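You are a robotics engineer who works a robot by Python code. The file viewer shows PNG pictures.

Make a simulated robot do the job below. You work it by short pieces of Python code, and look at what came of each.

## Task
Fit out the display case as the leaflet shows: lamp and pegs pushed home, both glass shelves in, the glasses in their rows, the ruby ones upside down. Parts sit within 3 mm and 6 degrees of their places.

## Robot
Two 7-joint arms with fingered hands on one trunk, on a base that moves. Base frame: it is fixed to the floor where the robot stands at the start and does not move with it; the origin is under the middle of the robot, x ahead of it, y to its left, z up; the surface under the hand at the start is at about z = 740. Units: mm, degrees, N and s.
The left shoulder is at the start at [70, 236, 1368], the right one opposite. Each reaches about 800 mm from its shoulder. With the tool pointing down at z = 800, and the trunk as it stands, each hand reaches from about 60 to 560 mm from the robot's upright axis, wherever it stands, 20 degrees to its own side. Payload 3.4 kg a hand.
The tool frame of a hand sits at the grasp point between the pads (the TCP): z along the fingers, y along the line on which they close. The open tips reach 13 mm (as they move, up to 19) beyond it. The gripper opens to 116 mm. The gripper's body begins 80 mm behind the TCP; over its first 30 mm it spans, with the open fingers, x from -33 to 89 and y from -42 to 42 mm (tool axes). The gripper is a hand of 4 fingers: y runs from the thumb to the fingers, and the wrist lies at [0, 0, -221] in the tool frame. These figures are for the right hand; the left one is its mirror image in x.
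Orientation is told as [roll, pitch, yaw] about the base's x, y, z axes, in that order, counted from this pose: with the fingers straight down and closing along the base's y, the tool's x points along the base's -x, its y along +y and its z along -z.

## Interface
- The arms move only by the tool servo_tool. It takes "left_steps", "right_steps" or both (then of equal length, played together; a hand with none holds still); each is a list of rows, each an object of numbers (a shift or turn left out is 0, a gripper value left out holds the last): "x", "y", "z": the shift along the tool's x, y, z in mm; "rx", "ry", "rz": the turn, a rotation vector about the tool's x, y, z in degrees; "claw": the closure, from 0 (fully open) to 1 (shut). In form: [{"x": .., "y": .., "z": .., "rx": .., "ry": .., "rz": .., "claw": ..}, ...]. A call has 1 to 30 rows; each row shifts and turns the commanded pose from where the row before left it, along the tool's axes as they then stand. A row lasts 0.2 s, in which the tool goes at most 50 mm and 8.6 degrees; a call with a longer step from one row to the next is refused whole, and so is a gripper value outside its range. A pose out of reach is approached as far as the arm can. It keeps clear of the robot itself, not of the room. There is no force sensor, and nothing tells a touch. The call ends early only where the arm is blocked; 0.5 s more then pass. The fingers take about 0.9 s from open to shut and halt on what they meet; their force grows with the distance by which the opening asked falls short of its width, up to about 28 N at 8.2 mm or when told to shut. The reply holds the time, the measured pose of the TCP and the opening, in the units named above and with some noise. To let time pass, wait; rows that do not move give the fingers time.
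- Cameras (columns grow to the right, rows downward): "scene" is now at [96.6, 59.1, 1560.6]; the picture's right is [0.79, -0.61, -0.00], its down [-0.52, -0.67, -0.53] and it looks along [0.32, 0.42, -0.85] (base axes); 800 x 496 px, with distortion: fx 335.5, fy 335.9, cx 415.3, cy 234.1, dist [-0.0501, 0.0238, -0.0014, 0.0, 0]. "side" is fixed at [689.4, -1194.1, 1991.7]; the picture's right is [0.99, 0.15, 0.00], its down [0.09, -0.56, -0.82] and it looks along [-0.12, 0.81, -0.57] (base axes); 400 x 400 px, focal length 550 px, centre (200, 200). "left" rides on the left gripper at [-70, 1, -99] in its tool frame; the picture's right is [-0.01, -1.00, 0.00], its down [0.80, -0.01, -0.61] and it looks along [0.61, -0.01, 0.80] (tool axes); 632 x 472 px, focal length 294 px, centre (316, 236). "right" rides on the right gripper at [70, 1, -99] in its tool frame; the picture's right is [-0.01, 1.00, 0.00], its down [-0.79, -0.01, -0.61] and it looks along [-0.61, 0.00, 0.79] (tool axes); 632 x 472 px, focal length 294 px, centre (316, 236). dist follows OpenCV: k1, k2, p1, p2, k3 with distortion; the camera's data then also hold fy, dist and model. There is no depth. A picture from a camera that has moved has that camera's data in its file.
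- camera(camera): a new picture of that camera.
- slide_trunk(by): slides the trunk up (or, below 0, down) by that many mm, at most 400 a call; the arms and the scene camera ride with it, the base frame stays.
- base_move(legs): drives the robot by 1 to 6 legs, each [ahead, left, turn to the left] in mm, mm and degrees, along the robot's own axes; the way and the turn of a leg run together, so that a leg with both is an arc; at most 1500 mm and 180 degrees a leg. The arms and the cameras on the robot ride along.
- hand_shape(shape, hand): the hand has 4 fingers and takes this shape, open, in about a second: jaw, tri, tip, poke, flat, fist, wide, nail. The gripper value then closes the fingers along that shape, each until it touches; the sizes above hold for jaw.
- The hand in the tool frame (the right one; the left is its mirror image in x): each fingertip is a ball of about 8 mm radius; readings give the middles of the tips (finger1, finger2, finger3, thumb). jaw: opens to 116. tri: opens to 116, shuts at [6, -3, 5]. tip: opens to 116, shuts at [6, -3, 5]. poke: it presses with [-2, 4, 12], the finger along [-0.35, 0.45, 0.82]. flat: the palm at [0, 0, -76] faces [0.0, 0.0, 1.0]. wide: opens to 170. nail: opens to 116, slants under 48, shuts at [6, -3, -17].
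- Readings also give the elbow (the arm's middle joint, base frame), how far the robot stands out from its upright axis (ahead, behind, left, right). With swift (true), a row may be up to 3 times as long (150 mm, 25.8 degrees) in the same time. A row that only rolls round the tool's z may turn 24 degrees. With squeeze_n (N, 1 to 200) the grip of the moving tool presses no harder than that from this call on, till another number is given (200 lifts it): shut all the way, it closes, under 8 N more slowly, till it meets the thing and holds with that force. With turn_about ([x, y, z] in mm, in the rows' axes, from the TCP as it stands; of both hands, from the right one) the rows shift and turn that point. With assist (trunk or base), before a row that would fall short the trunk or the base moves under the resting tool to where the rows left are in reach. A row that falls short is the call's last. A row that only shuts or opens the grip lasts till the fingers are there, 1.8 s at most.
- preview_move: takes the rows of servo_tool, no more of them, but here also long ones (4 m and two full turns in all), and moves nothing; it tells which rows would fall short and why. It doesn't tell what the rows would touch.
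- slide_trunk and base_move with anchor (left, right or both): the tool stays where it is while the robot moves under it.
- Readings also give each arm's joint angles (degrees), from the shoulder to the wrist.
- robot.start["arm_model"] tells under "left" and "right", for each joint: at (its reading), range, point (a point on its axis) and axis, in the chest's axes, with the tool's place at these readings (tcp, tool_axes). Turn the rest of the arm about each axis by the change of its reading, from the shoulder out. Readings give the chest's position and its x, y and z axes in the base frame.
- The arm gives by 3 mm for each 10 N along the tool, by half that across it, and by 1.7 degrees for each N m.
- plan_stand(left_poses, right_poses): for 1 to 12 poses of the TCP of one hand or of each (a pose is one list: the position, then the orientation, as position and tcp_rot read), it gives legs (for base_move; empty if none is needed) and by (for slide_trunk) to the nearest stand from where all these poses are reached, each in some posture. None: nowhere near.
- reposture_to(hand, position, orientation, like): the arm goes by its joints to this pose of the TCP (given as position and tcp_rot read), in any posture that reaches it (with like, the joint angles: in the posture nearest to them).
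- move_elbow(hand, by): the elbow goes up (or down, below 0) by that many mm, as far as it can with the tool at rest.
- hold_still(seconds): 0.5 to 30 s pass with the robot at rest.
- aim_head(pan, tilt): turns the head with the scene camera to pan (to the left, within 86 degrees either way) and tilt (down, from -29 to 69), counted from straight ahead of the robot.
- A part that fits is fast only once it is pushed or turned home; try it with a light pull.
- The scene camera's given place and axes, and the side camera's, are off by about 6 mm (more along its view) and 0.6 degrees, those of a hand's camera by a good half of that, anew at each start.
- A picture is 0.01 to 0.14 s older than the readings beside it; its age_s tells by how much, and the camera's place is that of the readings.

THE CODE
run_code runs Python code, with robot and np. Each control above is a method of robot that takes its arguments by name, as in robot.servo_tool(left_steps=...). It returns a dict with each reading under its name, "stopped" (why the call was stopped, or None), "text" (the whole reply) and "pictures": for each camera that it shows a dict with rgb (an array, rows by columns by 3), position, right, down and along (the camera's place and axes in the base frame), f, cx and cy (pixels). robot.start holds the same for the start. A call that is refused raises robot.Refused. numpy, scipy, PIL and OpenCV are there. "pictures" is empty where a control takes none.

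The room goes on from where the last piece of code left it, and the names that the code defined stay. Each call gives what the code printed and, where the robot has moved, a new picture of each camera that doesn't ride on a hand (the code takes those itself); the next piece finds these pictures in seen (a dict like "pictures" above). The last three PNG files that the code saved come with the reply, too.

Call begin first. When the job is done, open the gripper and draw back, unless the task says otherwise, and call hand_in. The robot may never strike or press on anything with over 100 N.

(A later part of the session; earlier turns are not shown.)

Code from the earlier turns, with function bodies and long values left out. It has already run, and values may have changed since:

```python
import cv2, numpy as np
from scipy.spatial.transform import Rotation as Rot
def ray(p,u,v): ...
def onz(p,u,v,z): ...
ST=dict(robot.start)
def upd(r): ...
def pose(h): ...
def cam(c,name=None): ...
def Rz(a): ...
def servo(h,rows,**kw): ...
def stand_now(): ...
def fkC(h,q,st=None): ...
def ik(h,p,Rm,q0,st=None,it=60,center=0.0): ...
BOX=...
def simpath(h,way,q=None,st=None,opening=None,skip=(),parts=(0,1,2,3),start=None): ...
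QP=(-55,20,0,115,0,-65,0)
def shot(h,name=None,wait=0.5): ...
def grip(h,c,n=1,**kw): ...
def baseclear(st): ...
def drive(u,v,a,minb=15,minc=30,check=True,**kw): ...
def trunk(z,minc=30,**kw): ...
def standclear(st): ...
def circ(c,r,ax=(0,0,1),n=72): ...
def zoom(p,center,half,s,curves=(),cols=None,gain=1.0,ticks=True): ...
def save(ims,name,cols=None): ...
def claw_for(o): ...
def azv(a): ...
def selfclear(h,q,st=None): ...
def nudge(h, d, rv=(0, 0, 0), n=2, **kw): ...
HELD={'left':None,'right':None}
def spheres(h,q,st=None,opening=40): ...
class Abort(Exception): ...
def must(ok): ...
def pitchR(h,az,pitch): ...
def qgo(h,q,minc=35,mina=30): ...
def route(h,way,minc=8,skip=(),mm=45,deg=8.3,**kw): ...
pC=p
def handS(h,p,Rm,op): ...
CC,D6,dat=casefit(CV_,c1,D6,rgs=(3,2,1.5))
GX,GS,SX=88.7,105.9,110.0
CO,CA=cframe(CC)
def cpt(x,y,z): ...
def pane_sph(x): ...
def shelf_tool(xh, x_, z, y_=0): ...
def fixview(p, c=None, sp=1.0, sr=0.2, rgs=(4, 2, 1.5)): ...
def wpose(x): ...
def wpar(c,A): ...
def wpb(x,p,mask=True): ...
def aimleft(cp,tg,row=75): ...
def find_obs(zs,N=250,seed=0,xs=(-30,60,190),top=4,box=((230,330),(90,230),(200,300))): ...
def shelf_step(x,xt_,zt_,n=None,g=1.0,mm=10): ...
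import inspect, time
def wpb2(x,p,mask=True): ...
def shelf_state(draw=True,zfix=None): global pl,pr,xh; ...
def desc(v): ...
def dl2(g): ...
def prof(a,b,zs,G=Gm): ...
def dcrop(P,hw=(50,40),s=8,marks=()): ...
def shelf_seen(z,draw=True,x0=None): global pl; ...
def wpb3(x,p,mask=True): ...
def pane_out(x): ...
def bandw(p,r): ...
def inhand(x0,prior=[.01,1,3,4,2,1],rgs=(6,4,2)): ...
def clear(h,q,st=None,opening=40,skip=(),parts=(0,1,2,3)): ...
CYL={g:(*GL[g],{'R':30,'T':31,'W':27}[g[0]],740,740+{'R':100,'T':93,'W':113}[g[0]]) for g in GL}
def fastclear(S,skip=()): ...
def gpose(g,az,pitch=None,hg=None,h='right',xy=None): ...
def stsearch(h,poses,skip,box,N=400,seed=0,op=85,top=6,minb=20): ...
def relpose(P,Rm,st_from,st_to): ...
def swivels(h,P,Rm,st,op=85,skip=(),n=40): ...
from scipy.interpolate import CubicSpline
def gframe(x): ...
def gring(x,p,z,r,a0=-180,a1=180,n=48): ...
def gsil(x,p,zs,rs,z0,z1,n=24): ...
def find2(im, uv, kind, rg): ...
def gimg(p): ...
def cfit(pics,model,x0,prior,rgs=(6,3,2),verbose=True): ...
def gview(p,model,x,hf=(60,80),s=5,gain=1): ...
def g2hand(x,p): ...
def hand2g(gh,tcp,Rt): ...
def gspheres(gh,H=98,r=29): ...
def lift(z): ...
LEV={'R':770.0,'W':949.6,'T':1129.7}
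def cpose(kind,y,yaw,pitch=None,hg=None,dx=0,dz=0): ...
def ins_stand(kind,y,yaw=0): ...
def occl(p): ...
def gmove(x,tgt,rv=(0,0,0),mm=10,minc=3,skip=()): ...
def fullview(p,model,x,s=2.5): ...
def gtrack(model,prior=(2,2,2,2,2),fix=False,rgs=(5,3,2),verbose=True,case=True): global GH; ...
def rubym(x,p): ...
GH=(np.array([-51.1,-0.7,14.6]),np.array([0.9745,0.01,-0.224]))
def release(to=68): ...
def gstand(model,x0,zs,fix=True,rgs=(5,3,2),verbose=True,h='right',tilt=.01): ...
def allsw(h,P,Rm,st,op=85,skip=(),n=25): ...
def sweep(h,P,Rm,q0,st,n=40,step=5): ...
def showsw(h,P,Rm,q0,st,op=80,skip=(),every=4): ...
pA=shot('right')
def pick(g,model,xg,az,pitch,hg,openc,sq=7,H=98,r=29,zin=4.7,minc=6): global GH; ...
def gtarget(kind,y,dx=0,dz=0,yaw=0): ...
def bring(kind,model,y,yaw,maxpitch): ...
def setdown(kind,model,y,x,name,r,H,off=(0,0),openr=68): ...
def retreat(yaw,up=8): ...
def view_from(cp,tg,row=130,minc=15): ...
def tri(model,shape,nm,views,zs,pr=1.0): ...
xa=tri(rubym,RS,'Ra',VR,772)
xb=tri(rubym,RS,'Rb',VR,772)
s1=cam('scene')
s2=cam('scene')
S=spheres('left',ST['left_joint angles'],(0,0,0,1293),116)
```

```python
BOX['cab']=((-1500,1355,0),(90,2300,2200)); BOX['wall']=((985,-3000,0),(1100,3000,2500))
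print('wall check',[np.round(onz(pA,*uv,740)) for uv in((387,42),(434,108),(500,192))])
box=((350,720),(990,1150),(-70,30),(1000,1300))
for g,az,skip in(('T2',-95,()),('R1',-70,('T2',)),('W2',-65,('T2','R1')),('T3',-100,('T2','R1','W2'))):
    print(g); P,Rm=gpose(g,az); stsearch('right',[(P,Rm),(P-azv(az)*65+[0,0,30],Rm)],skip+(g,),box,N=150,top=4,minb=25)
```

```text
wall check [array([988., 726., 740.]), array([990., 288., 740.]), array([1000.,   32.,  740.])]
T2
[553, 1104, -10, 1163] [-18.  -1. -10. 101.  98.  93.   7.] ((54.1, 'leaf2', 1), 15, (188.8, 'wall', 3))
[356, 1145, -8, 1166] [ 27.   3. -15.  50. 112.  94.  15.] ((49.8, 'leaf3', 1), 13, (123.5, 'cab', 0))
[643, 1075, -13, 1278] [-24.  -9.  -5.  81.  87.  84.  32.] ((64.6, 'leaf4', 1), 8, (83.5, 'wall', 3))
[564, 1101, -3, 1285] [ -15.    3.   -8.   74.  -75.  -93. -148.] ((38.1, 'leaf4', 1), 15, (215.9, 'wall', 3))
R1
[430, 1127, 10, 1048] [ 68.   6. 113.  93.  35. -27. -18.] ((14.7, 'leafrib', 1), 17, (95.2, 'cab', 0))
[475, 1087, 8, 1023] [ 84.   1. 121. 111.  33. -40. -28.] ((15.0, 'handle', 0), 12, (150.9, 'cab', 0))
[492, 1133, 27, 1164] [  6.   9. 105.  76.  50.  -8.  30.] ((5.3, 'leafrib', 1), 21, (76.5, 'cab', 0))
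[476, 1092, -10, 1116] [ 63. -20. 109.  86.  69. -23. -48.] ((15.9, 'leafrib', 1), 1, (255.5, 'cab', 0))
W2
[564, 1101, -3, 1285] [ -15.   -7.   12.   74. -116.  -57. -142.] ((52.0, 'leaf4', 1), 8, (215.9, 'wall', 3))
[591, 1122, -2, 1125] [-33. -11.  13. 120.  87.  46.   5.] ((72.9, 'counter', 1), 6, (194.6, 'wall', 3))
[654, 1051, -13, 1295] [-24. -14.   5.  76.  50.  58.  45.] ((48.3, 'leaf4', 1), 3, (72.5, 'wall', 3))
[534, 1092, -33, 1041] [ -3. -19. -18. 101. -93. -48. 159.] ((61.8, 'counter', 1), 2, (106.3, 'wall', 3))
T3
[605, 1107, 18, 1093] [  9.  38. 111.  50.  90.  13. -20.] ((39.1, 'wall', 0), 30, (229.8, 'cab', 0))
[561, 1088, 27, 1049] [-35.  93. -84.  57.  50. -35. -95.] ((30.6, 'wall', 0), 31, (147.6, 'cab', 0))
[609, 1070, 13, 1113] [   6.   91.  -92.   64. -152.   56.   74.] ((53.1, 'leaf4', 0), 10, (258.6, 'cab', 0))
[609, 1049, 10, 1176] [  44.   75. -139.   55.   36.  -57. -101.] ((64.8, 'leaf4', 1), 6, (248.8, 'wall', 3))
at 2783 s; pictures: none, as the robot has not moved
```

```python
HH='left'
def occl(p):
    S=[(c[0],c[1],z,c[2]+1) for c in CYL.values() for z in np.linspace(c[3]+15,c[4]-15,4)]
    if HELD[HH] is not None and p['h']==HH: S+=[(*(p['tcp']+p['R']@k[:3]),k[3]+2) for k in HELD[HH]]+[(*(p['tcp']+p['R']@(GH[0]+GH[1]*z)),24) for z in(5,95)]
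    return np.array(S) if S else None
def gtrack(model,prior=(2,2,2,2,2),fix=False,rgs=(5,3,2),verbose=True,case=True):
    global GH
    p=shot(HH)
    if fix: p['other']=occl(p); p=fixview(p)
    x=cfit([p],model,hand2g(GH,p['tcp'],p['R']),prior,rgs=rgs,verbose=False); GH=g2hand(x,p)
    if verbose: print('glass',(CA.T@(x[:3]-CO) if case else x[:3]),'tilt',x[3:5],'q',np.round(cfit.q,2),'| hand',GH[0],'%.1f'%np.degrees(np.arcsin(GH[1][2])),ST[HH+'_opening'],'| fix',p.get('fix') and (np.round(p['fix'][0],1),p['fix'][1],round(p['fix'][2],2)))
    return x,p
def gmove(x,tgt,rv=(0,0,0),mm=10,minc=3,skip=()):
    p0,Ra=pose(HH); rv=np.array(rv,float); d=np.array(tgt)-x[:3]; d=d+np.cross(np.radians(rv),p0-x[:3])
    ok,c,q,m_=simpath(HH,[(p0+d,Rot.from_rotvec(np.radians(rv)).as_matrix()@Ra)],skip=skip)
    if not ok or c[0]<minc: print('NOT MOVED',ok,c); raise Abort()
    nudge(HH,d,rv,n=max(2,int(np.linalg.norm(d)/mm)+1)); return c
def gpose(g,az,pitch=None,hg=None,h=None,xy=None):
    pitch={'R':10,'T':10,'W':2}[g[0]] if pitch is None else pitch; hg={'R':52,'T':50,'W':82}[g[0]] if hg is None else hg
    Rm=pitchR(h or HH,az,pitch); return np.r_[CYL[g][:2] if xy is None else xy,740+hg]-Rm[:,2]*4.5,Rm
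def cpose(kind,y,yaw,pitch=None,hg=None,dx=0,dz=0):
    pitch={'R':11,'T':11,'W':2}[kind] if pitch is None else pitch; hg={'R':53,'T':50,'W':82}[kind] if hg is None else hg
    Rm=pitchR(HH,CC[2]+yaw,pitch); return cpt(GX,y,LEV[kind]+hg+dz)+azv(CC[2]+yaw)*dx-Rm[:,2]*4.5,Rm
def ins_stand(kind,y,yaw=0):
    v=cpt(GX,y,0)[1]-221*np.sin(np.radians(yaw))+(305 if HH=='right' else -305); return {'R':(-80,v,0,1293),'W':(-120,v,0,1433),'T':(-230,v,0,1433)}[kind]
def release(to=68):
    o=ST[HH+'_opening']
    servo(HH,[{'claw':claw_for(o+3)},{'claw':claw_for(o+6)},{'claw':claw_for(o+10)},{'claw':claw_for(to)},{},{}]); HELD[HH]=None; return ST[HH+'_opening']
def gstand(model,x0,zs,fix=True,rgs=(5,3,2),verbose=True,tilt=.01):
    p=shot(HH)
    if fix: p['other']=occl(p); p=fixview(p)
    x=cfit([p],model,np.r_[x0[:2],zs,0,0],[3,3,1,tilt,tilt],rgs=rgs,verbose=False)
    if verbose: print('stands',CA.T@(x[:3]-CO),'q',np.round(cfit.q,2),'| fix',p.get('fix') and (np.round(p['fix'][0],2),p['fix'][1],round(p['fix'][2],2)),'cam',np.round(p['position']))
    return x,p
import re
for f in (pick,bring,setdown,retreat,view_from):
    src=inspect.getsource(f).replace("ST['right_opening']","ST[HH+'_opening']").replace("ST['right_fingertips']","ST[HH+'_fingertips']").replace("ST['right_joint angles']","ST[HH+'_joint angles']").replace("'right'","HH"); exec(src); globals()['SRC_'+f.__name__]=src
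qn=np.array([0,10,0,70,38,17,64.])
for g,az,skip,st in(('T2',-95,(),(540,1290,-90,1293)),('R1',-72,('T2',),(500,1075,-90,1200)),('W2',-70,('T2','R1'),(540,1290,-90,1293)),('T3',-100,('T2','R1','W2'),(640,1100,-120,1080))):
    P,Rm=gpose(g,az); print(g,baseclear(st),fastclear(handS(HH,P,Rm,80),skip+(g,'counter')),clear('right',np.array(QP,float),st,116)); showsw(HH,P,Rm,qn,st,skip=skip+(g,),every=6)
```

```text
T2 (205, 'wall/trunk') (24.9, 'W2', -1) (53.7, 'cab', 0)
    [  43.   10. -139.   16.  131.   49.   93.] 8 (52.8, 'handle', 0) [ 806. 1051. 1078.]
    [  38.   13. -104.   16.   99.   45.   91.] 14 (49.6, 'handle', 0) [ 809. 1055. 1075.]
    [ 34.  13. -70.  16.  66.  41.  92.] 14 (50.0, 'handle', 0) [ 809. 1060. 1072.]
    [ 30.  10. -38.  16.  31.  38.  96.] 14 (51.9, 'handle', 0) [ 807. 1065. 1068.]
    [ 28.   6.  -7.  16.  -5.  37. 102.] 14 (58.2, 'handle', 1) [ 801. 1065. 1067.]
    [ 29.   2.  24.  16. -41.  39. 108.] 14 (60.6, 'handle', 1) [ 795. 1065. 1067.]
    [ 32.  -2.  56.  16. -76.  42. 112.] 14 (62.4, 'handle', 1) [ 790. 1061. 1069.]
    [  36.   -3.   90.   16. -109.   47.  111.] 14 (62.6, 'handle', 1) [ 788. 1056. 1072.]
    [  41.   -2.  125.   16. -142.   50.  108.] 14 (61.8, 'handle', 1) [ 790. 1052. 1076.]
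R1 (40, 'counter') (32.4, 'leafrib', -1) (109.7, 'cab', 0)
    [  65.   28. -131.   54.  160.   57.   62.] 4 (34.3, 'W2', 1) [ 846.  785. 1077.]
    [ 49.  34. -95.  54. 139.  50.  47.] 25 (30.7, 'handle', 0) [ 866.  824. 1039.]
    [ 32.  31. -58.  54. 120.  40.  36.] 44 (15.0, 'handle', 0) [854. 861. 999.]
    [ 21.  19. -23.  54.  96.  26.  28.] 42 (35.0, 'leafrib', 1) [813. 887. 964.]
    [18.  5.  3. 54. 62. 14. 35.] 28 (23.7, 'leafrib', 1) [761. 892. 951.]
    [19. -2. 17. 54. 24.  9. 59.] 21 (15.8, 'leafrib', 1) [734. 887. 952.]
    [ 21.  -7.  26.  54. -13.   9.  87.] 16 (10.9, 'leafrib', 1) [716. 881. 955.]
    [ 25. -12.  38.  54. -50.  12. 113.] 11 (-4.3, 'leaf4', 1) [696. 871. 963.]
W2 (205, 'wall/trunk') (19.0, 'wall', -1) (53.7, 'cab', 0)
T3 (22, 'counter') (51.3, 'leafbase', -1) (215.8, 'cab', 3)
    [ 28.  38.  -9.  49. -37.  -1. 165.] 7 (31.9, 'wall', 0) [887. 727. 902.]
    [ 28.  37.  -7.  49.  -4.  -1. 130.] 42 (34.2, 'wall', 0) [885. 728. 900.]
    [28. 36. -6. 49. 30. -1. 96.] 47 (35.4, 'handle', 0) [883. 729. 899.]
    [28. 35. -2. 49. 61. -2. 60.] 47 (36.7, 'handle', 0) [877. 730. 895.]
    [ 30.  24.  21.  49.  71. -12.  27.] 47 (44.6, 'counter', 1) [839. 734. 881.]
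    [ 41.  10.  53.  49.  55. -26.   5.] 33 (18.0, 'leafrib', 0) [778. 725. 891.]
    [ 56.   5.  87.  49.  36. -37. -15.] 28 (-12.9, 'leaf4', 0) [739. 700. 933.]
    [ 73.   9. 120.  49.  16. -43. -37.] 27 (-16.0, 'leaf4', 0) [740. 672. 987.]
at 2783 s; pictures: none, as the robot has not moved
```

```python
must(drive(-420,620,0)); must(qgo('right',QP)); trunk(1433)
s=stand_now(); Pc=np.array([s[0],s[1],0])+Rz(s[2])@[450,290,1170]; Rc=pitchR('left',s[2],10)
qc,ok=ik('left',Pc,Rc,np.array([-25,15,0,125,140,25,-50.])); print(np.round(qc),ok); o=showsw('left',Pc,Rc,np.array([-25,15,0,125,-40,-25,130.]),s,every=5)
```

```text
base [-419.67  615.4    -0.2 ]
  q [-44.  18.   1. 103.  11. -43.  11.] f 0.8
  q [-55.  20.  -0. 115.   0. -65.   0.] f 1
chest 1433.3
[-40.  23.   5. 133. 156.  18. -44.] True
    [-40.  37.   1. 133. -45. -25. 166.] 6 (271.7, 'cab', 0) [-467. 1017. 1250.]
    [-40.  23.   5. 133. -24. -17. 136.] 11 (327.6, 'cab', 0) [-486.  961. 1223.]
    [-39.  14.   7. 133.   0. -16. 106.] 11 (368.7, 'cab', 0) [-491.  920. 1209.]
    [-37.   4.  10. 133.  24. -18.  75.] 11 (402.3, 'cab', 1) [-490.  878. 1200.]
    [-34.  -9.  15. 133.  45. -25.  46.] 11 (411.3, 'cab', 1) [-477.  814. 1194.]
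at 2790 s; pictures: scene, side
```

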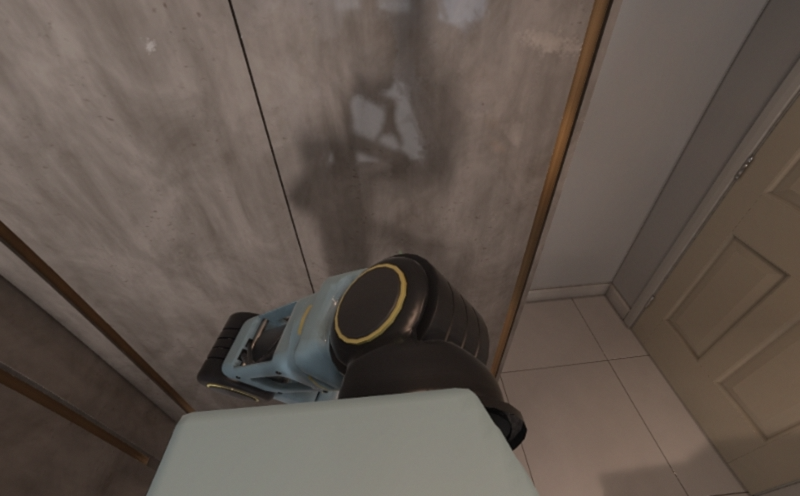

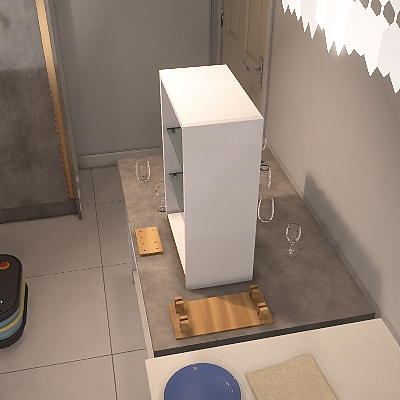

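```python
CARRY=np.array([520,270,-300.])
def carrypose(s,pitch=10,h='left'): return np.array([s[0],s[1],s[3]])+Rz(s[2])@(CARRY*[1,1 if h=='left' else -1,1]),pitchR(h,s[2],pitch)
Pc,Rc=carrypose(s); o=showsw('left',Pc,Rc,np.array([-15,30,-15,105,110,30,0.]),s,every=4)
qc=min(o,key=lambda q:abs(q[1]-28)); print(np.round(qc))
grip('left',claw_for(80)); must(qgo('left',qc)); print(pose('left')[0],np.round(ST['left_joint angles']))
must(drive(-300,850,0)); upd(robot.aim_head(pan=45,tilt=50)); s3=cam('scene')
def hbox(p,lo,hi): return [np.linspace((lo,hi,0),(lo,hi,1500),30)]
save([zoom(s3,(400,248),(400,248),2.4,[np.linspace((90,1355,0),(90,1355,1400),30),np.linspace((305,772,0),(305,772,740),30)])],'a.png',1)
```

```text
[  85.   59. -140.  117.  141.   72.   44.] 7 (214.7, 'cab', 0) [-193. 1074. 1397.]
    [  66.   66. -118.  117.  136.   65.   36.] 27 (199.8, 'cab', 0) [-229. 1089. 1367.]
    [ 46.  68. -95. 117. 134.  60.  30.] 27 (195.5, 'cab', 0) [-257. 1094. 1343.]
    [ 25.  67. -72. 117. 132.  55.  24.] 27 (196.9, 'cab', 0) [-284. 1092. 1319.]
    [  6.  62. -49. 117. 130.  48.  17.] 27 (205.9, 'cab', 0) [-315. 1083. 1291.]
    [-10.  52. -29. 117. 130.  39.   5.] 27 (231.9, 'cab', 0) [-354. 1057. 1252.]
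    [-18.  37. -14. 117. 134.  27. -13.] 27 (280.9, 'cab', 0) [-392. 1008. 1213.]
    [-21.  24.  -6. 117. 147.  20. -36.] 17 (330.8, 'cab', 0) [-412.  958. 1189.]
[-21.  26.  -8. 117. 143.  21. -30.]
  q [-33.  24.  -4. 117.  90. -10. -16.] f 0.65
  q [-20.  29.  -9. 117. 141.  22. -26.] f 1
[ 102.18  884.01 1130.9 ] [-20.  29.  -9. 117. 141.  22. -26.]
base [-299.52  848.48   -0.1 ]
at 2800 s; pictures: scene, side, a.png
```

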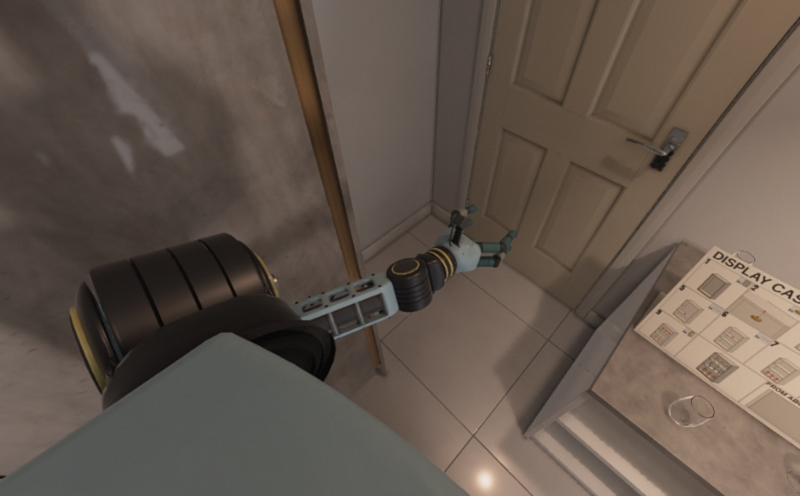

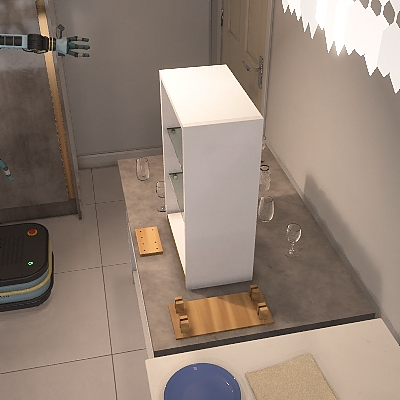

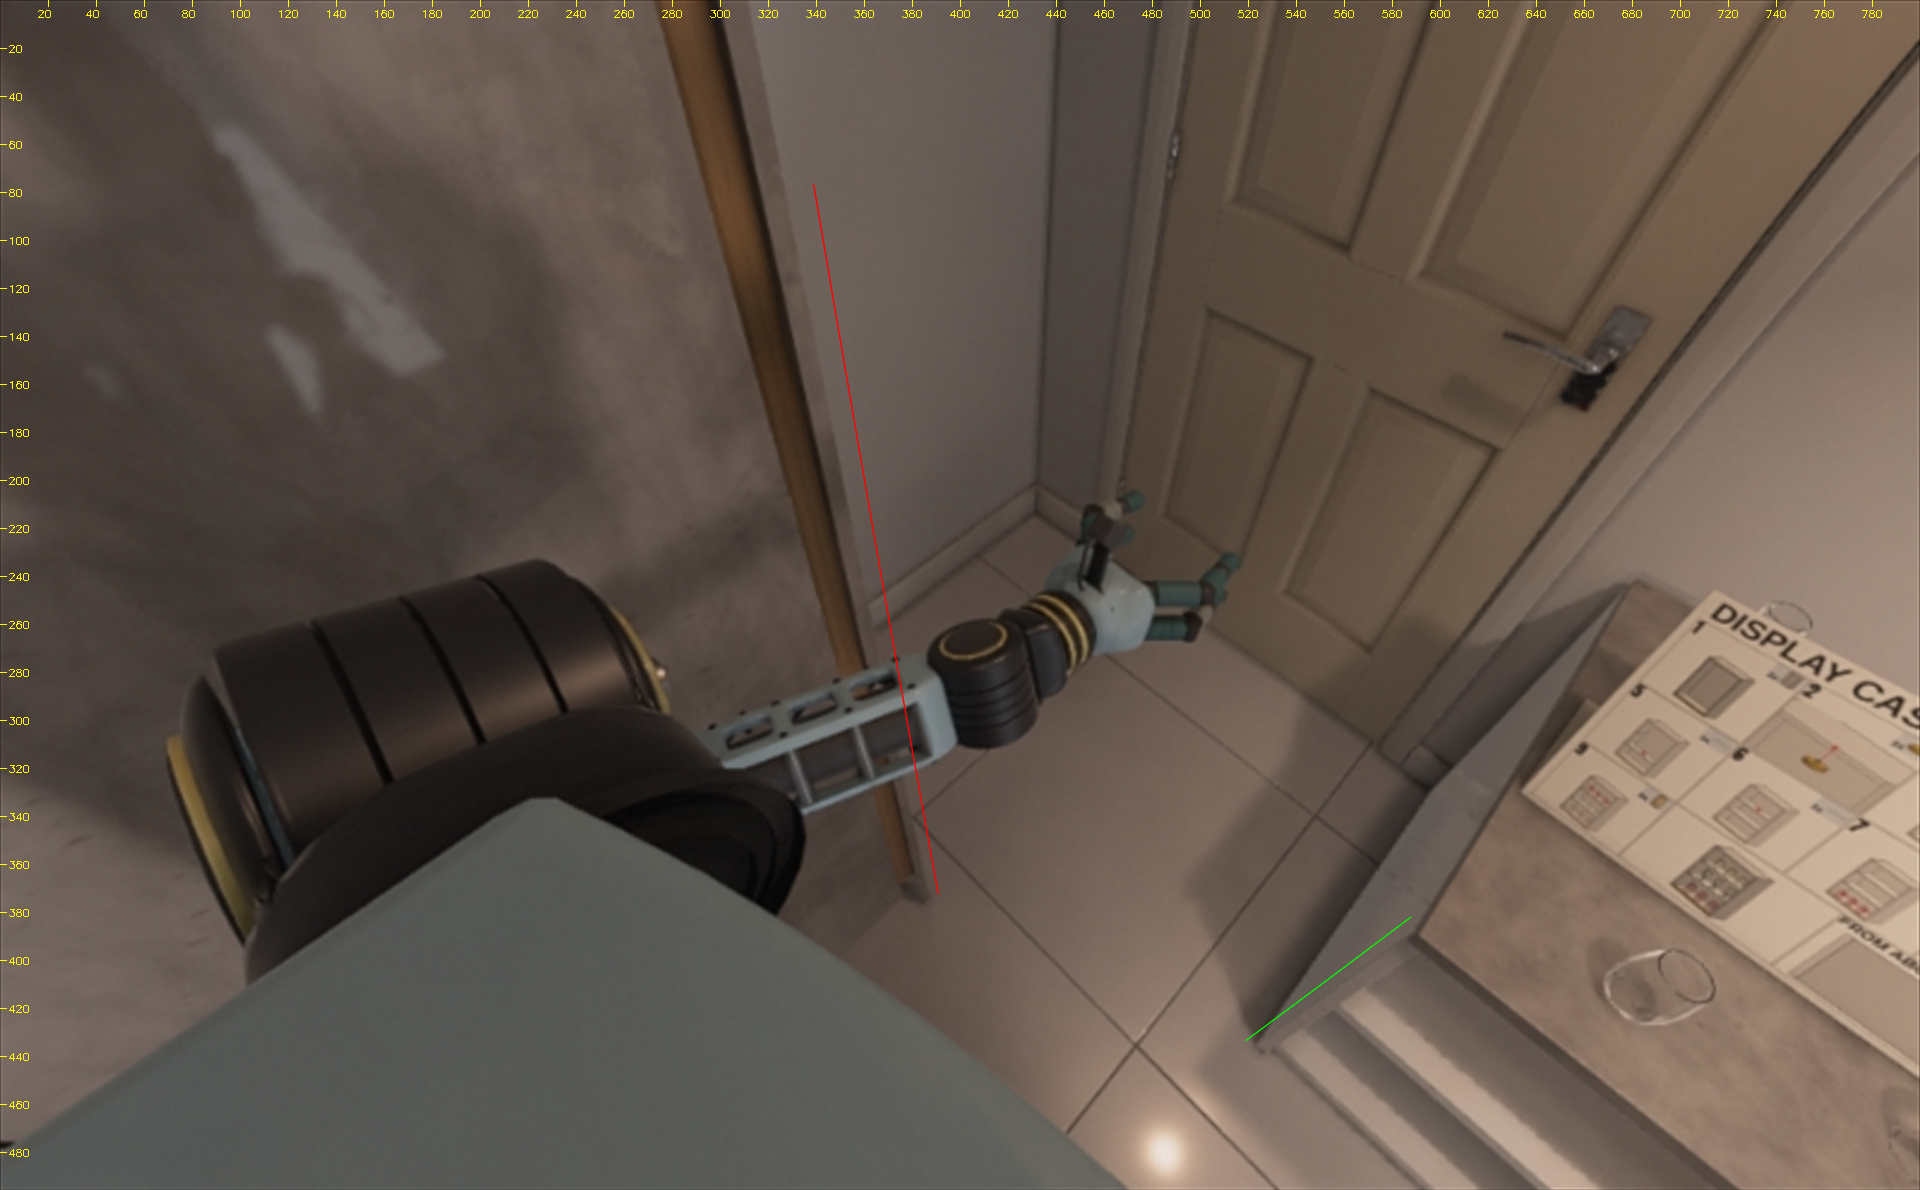

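```python
GAPC=np.array([195,1063.]); GAPD=np.array([np.cos(np.radians(20.2)),np.sin(np.radians(20.2))])
def gap(sg):
    ts=[-330,-190,-60,80,200,330][::sg]
    for k,t in enumerate(ts):
        P=GAPC+GAPD*t; s=stand_now(); a=-69.8 if k==0 or abs(s[2]+69.8)>2 else s[2]
        must(drive(*P,a,minb=22,minc=25))
        if ST['stopped']: print(ST['stopped']); raise Abort()
gap(1)
must(drive(520,1180,-90)); upd(robot.aim_head(pan=30,tilt=55)); s4=cam('scene'); pC=shot('left')
cy=lambda g:circ((*CYL[g][:2],CYL[g][4]),20)
save([zoom(pC,(316,236),(316,236),2.5,[cy(g) for g in('T2','W2','R1','T3')])],'a.png',1)
```

```text
NOT DRIVEN (99, 'cab') (-24.6, 'cab', 0)
Traceback (most recent call last):
  File "code439", line 8, in <module>
    gap(1)
    ~~~^^^
  File "code439", line 6, in gap
    must(drive(*P,a,minb=22,minc=25))
    ~~~~^^^^^^^^^^^^^^^^^^^^^^^^^^^^^
  File "code97", line 4, in must
    if not ok: raise Abort('step not done')
               ^^^^^^^^^^^^^^^^^^^^^^^^^^^^
Abort: step not done
at 2800 s; pictures: none, as the robot has not moved
```

```python
must(drive(-260,850,-69.8))
gap(1)
must(drive(520,1180,-90)); upd(robot.aim_head(pan=30,tilt=55)); s4=cam('scene'); pC=shot('left')
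cy=lambda g:circ((*CYL[g][:2],CYL[g][4]),20)
save([zoom(pC,(316,236),(316,236),2.5,[cy(g) for g in('T2','W2','R1','T3')])],'a.png',1)
```

```text
base [-256.81  845.12  -69.7 ]
base [-116.93  951.3   -69.5 ]
base [ 21.26 993.05 -69.7 ]
base [ 132.23 1043.7   -69.4 ]
base [ 270.79 1092.05  -69.5 ]
base [ 381.03 1132.38  -69.8 ]
NOT DRIVEN (63, 'cab') (-8.5, 'wall', 3)
Traceback (most recent call last):
  File "code440", line 2, in <module>
    gap(1)
    ~~~^^^
  File "code439", line 6, in gap
    must(drive(*P,a,minb=22,minc=25))
    ~~~~^^^^^^^^^^^^^^^^^^^^^^^^^^^^^
  File "code97", line 4, in must
    if not ok: raise Abort('step not done')
               ^^^^^^^^^^^^^^^^^^^^^^^^^^^^
Abort: step not done
at 2815 s; pictures: scene, side
```

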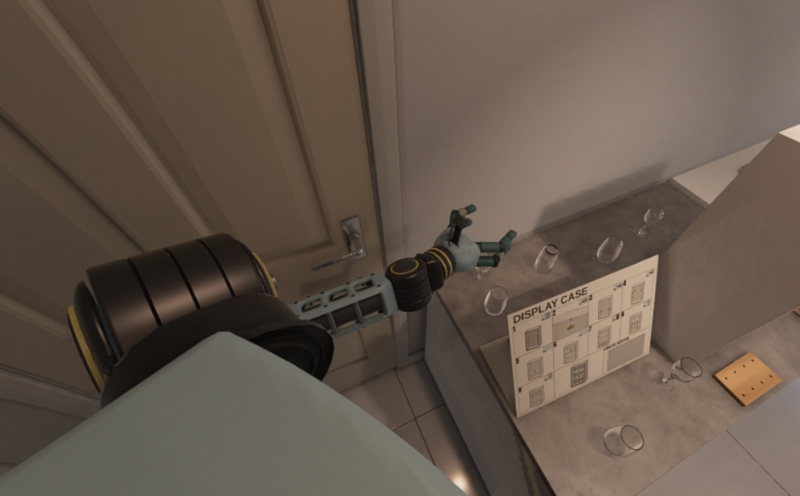

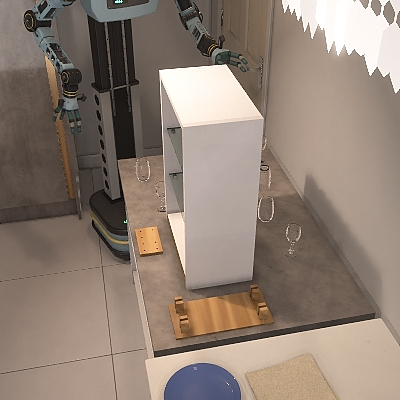

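```python
def gap(sg):
    ts=[-330,-190,-60,80,210][::sg]
    for k,t in enumerate(ts):
        P=GAPC+GAPD*t; s=stand_now(); a=-69.8 if k==0 or abs(s[2]+69.8)>2 else s[2]
        must(drive(*P,a,minb=22,minc=25))
        if ST['stopped']: print(ST['stopped']); raise Abort()
must(drive(390,1135,-90)); must(drive(500,1200,-90)); upd(robot.aim_head(pan=30,tilt=55)); trunk(1360); s4=cam('scene'); pC=shot('left'); print(pC['position'])
cy=lambda g:circ((*CYL[g][:2],CYL[g][4]),20)
save([zoom(pC,(316,236),(316,236),2.5,[cy(g) for g in('T2','W2','R1','T3')])],'a.png',1)
```

```text
base [ 388.97 1131.59  -90.9 ]
NOT DRIVEN (95, 'cab') (-0.1, 'cab', 0)
Traceback (most recent call last):
  File "code441", line 7, in <module>
    must(drive(390,1135,-90)); must(drive(500,1200,-90)); upd(robot.aim_head(pan=30,tilt=55)); trunk(1360); s4=cam('scene'); pC=shot('left'); print(pC['position'])
                               ~~~~^^^^^^^^^^^^^^^^^^^^^
  File "code97", line 4, in must
    if not ok: raise Abort('step not done')
               ^^^^^^^^^^^^^^^^^^^^^^^^^^^^
Abort: step not done
at 2817 s; pictures: scene, side
```

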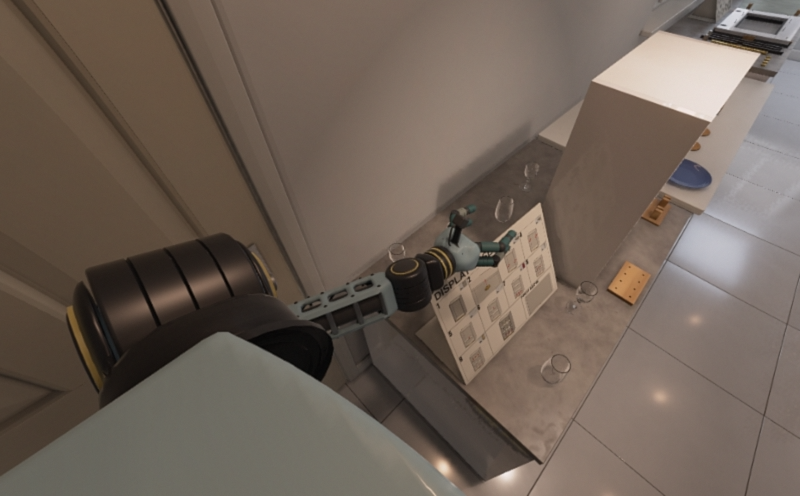

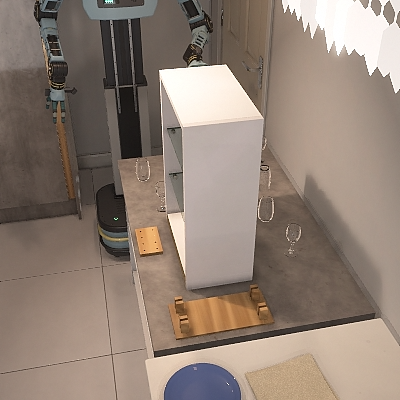

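```python
must(drive(545,1125,-90,minc=22)); upd(robot.aim_head(pan=30,tilt=55)); s4=cam('scene'); pC=shot('left'); print(pC['position'])
must(drive(545,1300,-90,minc=22)); trunk(1300); pD=shot('left'); print(pD['position'],standclear(stand_now()))
cy=lambda g:circ((*CYL[g][:2],CYL[g][4]),20)
save([zoom(k,(316,200),(316,200),2.3,[cy(g) for g in('T2','W2','R1','T3')]) for k in(pC,pD)],'a.png',1)
```

```text
NOT DRIVEN (88, 'counter') (9.9, 'wall', 0)
Traceback (most recent call last):
  File "code442", line 1, in <module>
    must(drive(545,1125,-90,minc=22)); upd(robot.aim_head(pan=30,tilt=55)); s4=cam('scene'); pC=shot('left'); print(pC['position'])
    ~~~~^^^^^^^^^^^^^^^^^^^^^^^^^^^^^
  File "code97", line 4, in must
    if not ok: raise Abort('step not done')
               ^^^^^^^^^^^^^^^^^^^^^^^^^^^^
Abort: step not done
at 2817 s; pictures: none, as the robot has not moved
```

```python
must(drive(490,1120,-90,minc=22))
QP2=np.array([-35,2,0,125,0,-85,0.]); print(selfclear('right',QP2),clear('right',QP2,None,116),fkC('right',QP2)[0])
grip('right',claw_for(40)); must(qgo('right',QP2,minc=25)); print(ST['stands out'])
upd(robot.aim_head(pan=30,tilt=55)); pC=shot('left'); print(pC['position'])
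must(drive(505,1300,-90,minc=22)); trunk(1300); pD=shot('left'); print(pD['position'],standclear(stand_now()))
cy=lambda g:circ((*CYL[g][:2],CYL[g][4]),20)
save([zoom(k,(316,200),(316,200),2.3,[cy(g) for g in('T2','W2','R1','T3')]) for k in(pC,pD)],'a.png',1)
```

```text
base [ 492.41 1121.85  -89.7 ]
60.242638143706316 (166.0, 'cab', 0) [247.35 859.92 943.86]
  q [-35.   3.  -1. 125.   0. -85.   1.] f 1
[539.0, 263.0, 434.0, 298.0]
[ 763.36  685.09 1216.83]
base [ 504.85 1301.32  -90.  ]
NOT SLID (29.7, 'leaf4', 3)
[ 776.9   863.94 1217.05] ((200, 'cab'), (50.0, 'wall', 0))
at 2825 s; pictures: scene, side, a.png
```

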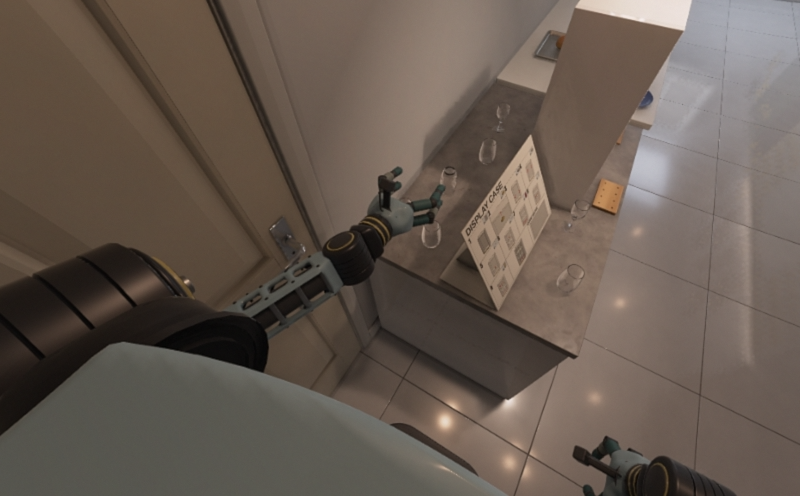

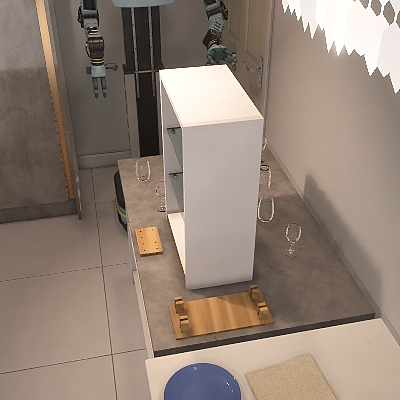

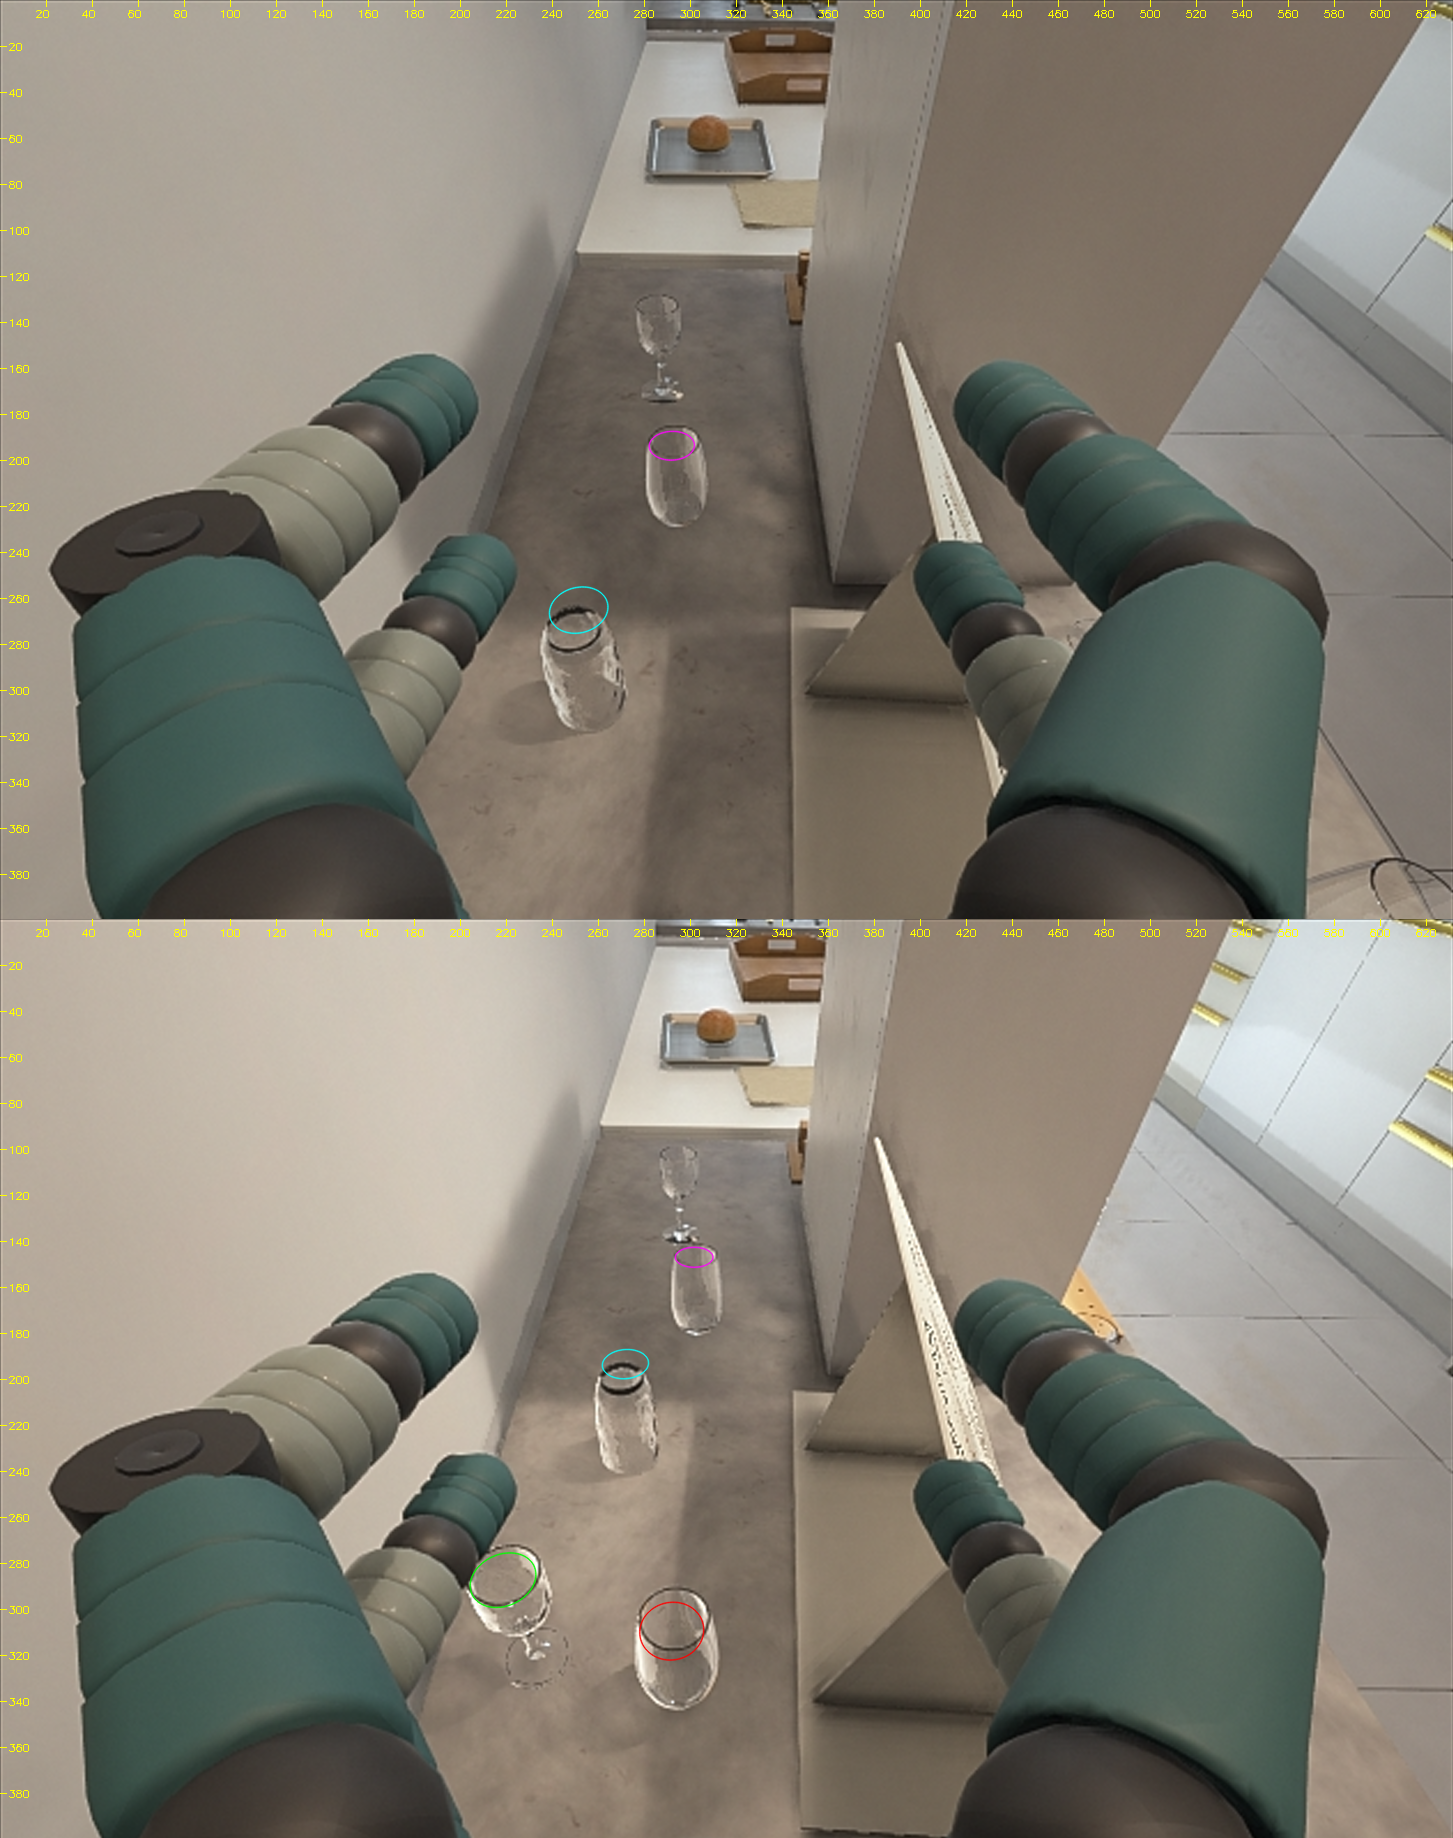

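```python
def tri2(pairs):
    A=np.zeros((3,3)); b=np.zeros(3)
    for p,uv in pairs:
        o,d=ray(p,*uv); d=d/np.linalg.norm(d); M=np.eye(3)-np.outer(d,d); A+=M; b+=M@o
    return np.linalg.solve(A,b)
print('leaf top far corner',tri2([(pC,(391,149)),(pD,(381,95))]),'rib1 foot',tri2([(pC,(350,301)),(pD,(350,229))]),'base corner',tri2([(pC,(344,264)),(pD,(345,205))]))
print('rib2 foot',onz(pD,354,340,744),'base near',onz(pD,348,395,744),'wall',onz(pD,218,235,740),onz(pD,186,340,740),onz(pD,206,240,790))
for p_,uv,vv in((pD,(392,165),410),(pD,(410,288),655)):
    o,d=ray(p_,*uv); print('rib edge',o+d*(vv-o[1])/d[1])
print('R1 top',tri2([(pC,(249.5,273.5)),(pD,(270,199.5))]),'T3 rim',tri2([(pC,(292.5,192.5)),(pD,(302,145.5))]),'W3',tri2([(pC,(286,132)),(pD,(295,102))]))
print('T2 rim',onz(pD,293,304,830),'W2 rim',onz(pD,219,285,850),'W2 foot',onz(pD,233,321,741))
```

```text
leaf top far corner [ 658.63  325.35 1002.97] rib1 foot [694.86 413.55 749.75] base corner [699.38 323.87 740.74]
rib2 foot [706.48 662.3  744.  ] base near [722.25 744.72 744.  ] wall [984.58 428.02 740.  ] [983.6  663.57 740.  ] [982.83 487.21 790.  ]
rib edge [635.47 410.   914.23]
rib edge [649.52 655.   891.29]
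R1 top [862.9  414.78 832.44] T3 rim [805.94 219.09 838.11] W3 [835.62 -19.32 841.27]
T2 rim [804.6  645.67 830.  ] W2 rim [912.75 627.35 850.  ] W2 foot [912.64 629.64 741.  ]
at 2825 s; pictures: none, as the robot has not moved
```

```python
BOX['leafrib']=((600,400,736),(708,690,770)); BOX['leafrib2']=((600,400,736),(695,690,830)); BOX['leafrib3']=((600,400,736),(675,690,900))
BOX['leaf4']=((640,325,952),(686,755,1005))
CYL['R1']=(863,408,29,740,839); CYL['T2']=(805,646,31,740,833); CYL['W2']=(912.7,629,27,740,853); CYL['T3']=(807,214,31,740,833); CYL['T1']=(395,580,33,740,833); CYL['W1']=(450,365,40,740,853)
must(drive(515,1255,-90,minc=22)); s=stand_now(); stC=(*s[:3],1260)
P,Rm=gpose('T2',-90); Ppre=P+[0,75,30]; P1,R1_=relpose(Ppre,Rm,stC,s)
ok,c,q,m_=simpath('left',[(P1,R1_)]); print(ok,c,np.round(q),m_); print(simpath('left',[(P,Rm)],q=q,st=stC,start=(Ppre,Rm),skip=('T2','counter')))
must(route('left',[(P1,R1_)],mm=20,deg=4,minc=20)); print(np.round(ST['left_joint angles']),standclear(stand_now()))
VT=[shot('left')]
trunk(1340,minc=20); VT.append(shot('left')); trunk(1270,minc=20); VT.append(shot('left')); print(pose('left')[0],standclear(stand_now()))
save([zoom(p,np.array([805,646,785.]),(65,95),5) for p in VT],'a.png',3)
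```

```text
base [ 517.18 1254.01  -89.8 ]
True (50.8, 'leaf4', 3) [-11.  -5.  15.  83. 119. -17. -35.] 17.779548161988902
(True, (25.4, 'W2', 3), array([  9.42,  -6.83,  23.95,  55.72, 122.05, -24.37, -49.19]), 16.169697267658037)
[-12.  -5.  14.  83. 122. -16. -37.] ((212, 'cab'), (52.4, 'leaf4', 3))
chest 1341.3
chest 1269.9
[803.62 725.02 828.4 ] ((212, 'cab'), (49.4, 'T2', 3))
at 2836 s; pictures: scene, side, a.png
```

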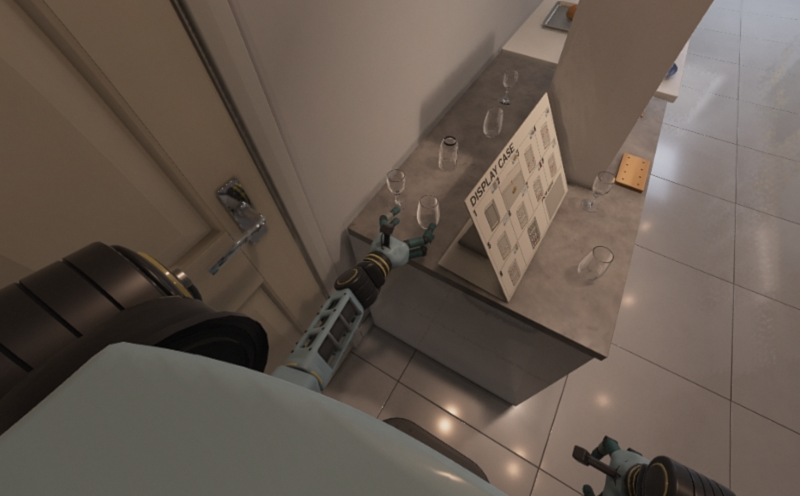

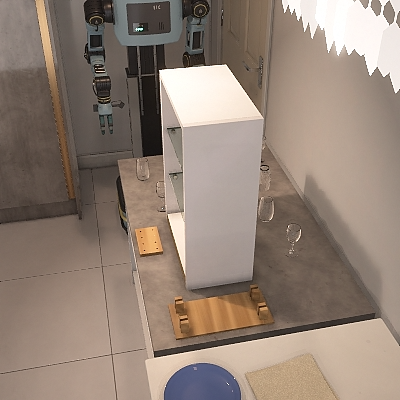

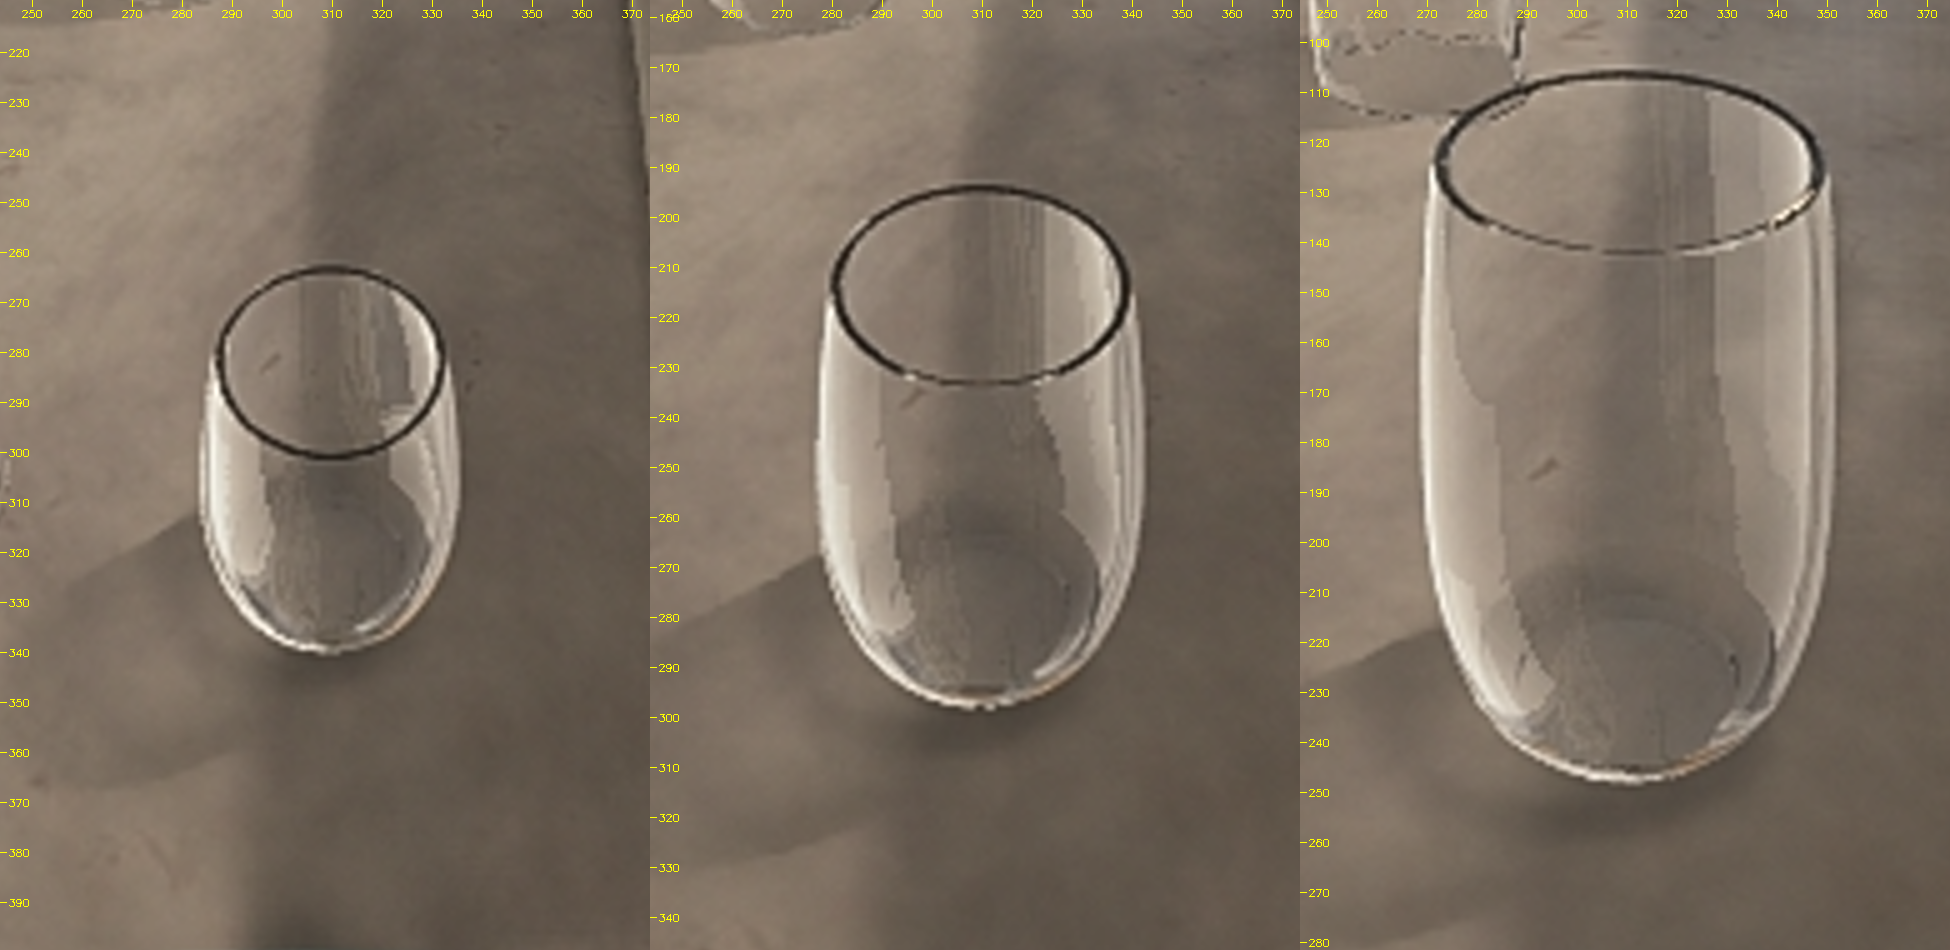

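```python
from scipy.interpolate import PchipInterpolator
def gbot(x,p,zs,rs,z0,z1,amax=50,n=16):
    o,A=gframe(x); c=A.T@(p['position']-o); sp=CubicSpline(zs,rs); zz=np.linspace(z0,z1,120); d=np.hypot(c[0],c[1]); cs=np.minimum.accumulate((sp(zz)+sp(zz,1)*(c[2]-zz))/d)
    a=np.radians(np.linspace(-amax,amax,n)); z=np.interp(-np.cos(a),-cs,zz); r=sp(z); f=np.arctan2(c[1],c[0])+a
    return o+np.c_[r*np.cos(f),r*np.sin(f),z]@A.T
TZ=[0,8,20,45,70,92]; TS=np.array([92,22,17,24,28,29,26.5,22.5])
def amberm(x,p):
    s=x[5:] if len(x)>5 else TS; H,rt=s[:2]; rs=s[2:8]; T=lambda n:np.ones(n,bool)
    L=[(gring(x,p,H,rt,60,300,48),'k',T(48),1),(gring(x,p,H,rt,-55,55,20),'r',T(20),0.7),(gbot(x,p,TZ,rs,0,30),'o',T(16),0.7)]
    return L+[(P,'o',m,0.5) for P,m in gsil(x,p,TZ,rs,16,86)]
# rim first
rimonly=lambda x,p:amberm(x,p)[:2]
xt1=cfit(VT,rimonly,np.r_[805,646,740,0,0,TS],[6,8,.01,.01,.01,8,2]+[.01]*6,rgs=(14,8,4,2))
xt2=cfit(VT,amberm,xt1,[3,3,.01,.01,.01,3,2]+[3]*6,rgs=(7,4,3,2,2))
save([gview(p,amberm,xt2,(65,95),5) for p in VT],'a.png',3)
```

```text
cfit [804.45 646.22 740.     0.    -0.    91.78  21.87  17.    24.    28.    29.    26.5   22.5 ] n [[48, 20], [48, 20], [48, 20]] med 0.23 inl 0.94
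cfit [804.54 646.29 740.     0.    -0.    91.82  21.85  17.24  24.1   27.89  28.71  26.38  23.43] n [[48, 20, 16, 24, 24], [48, 20, 16, 24, 24], [48, 20, 16, 24, 24]] med 0.18 inl 0.95
at 2836 s; pictures: a.png
```

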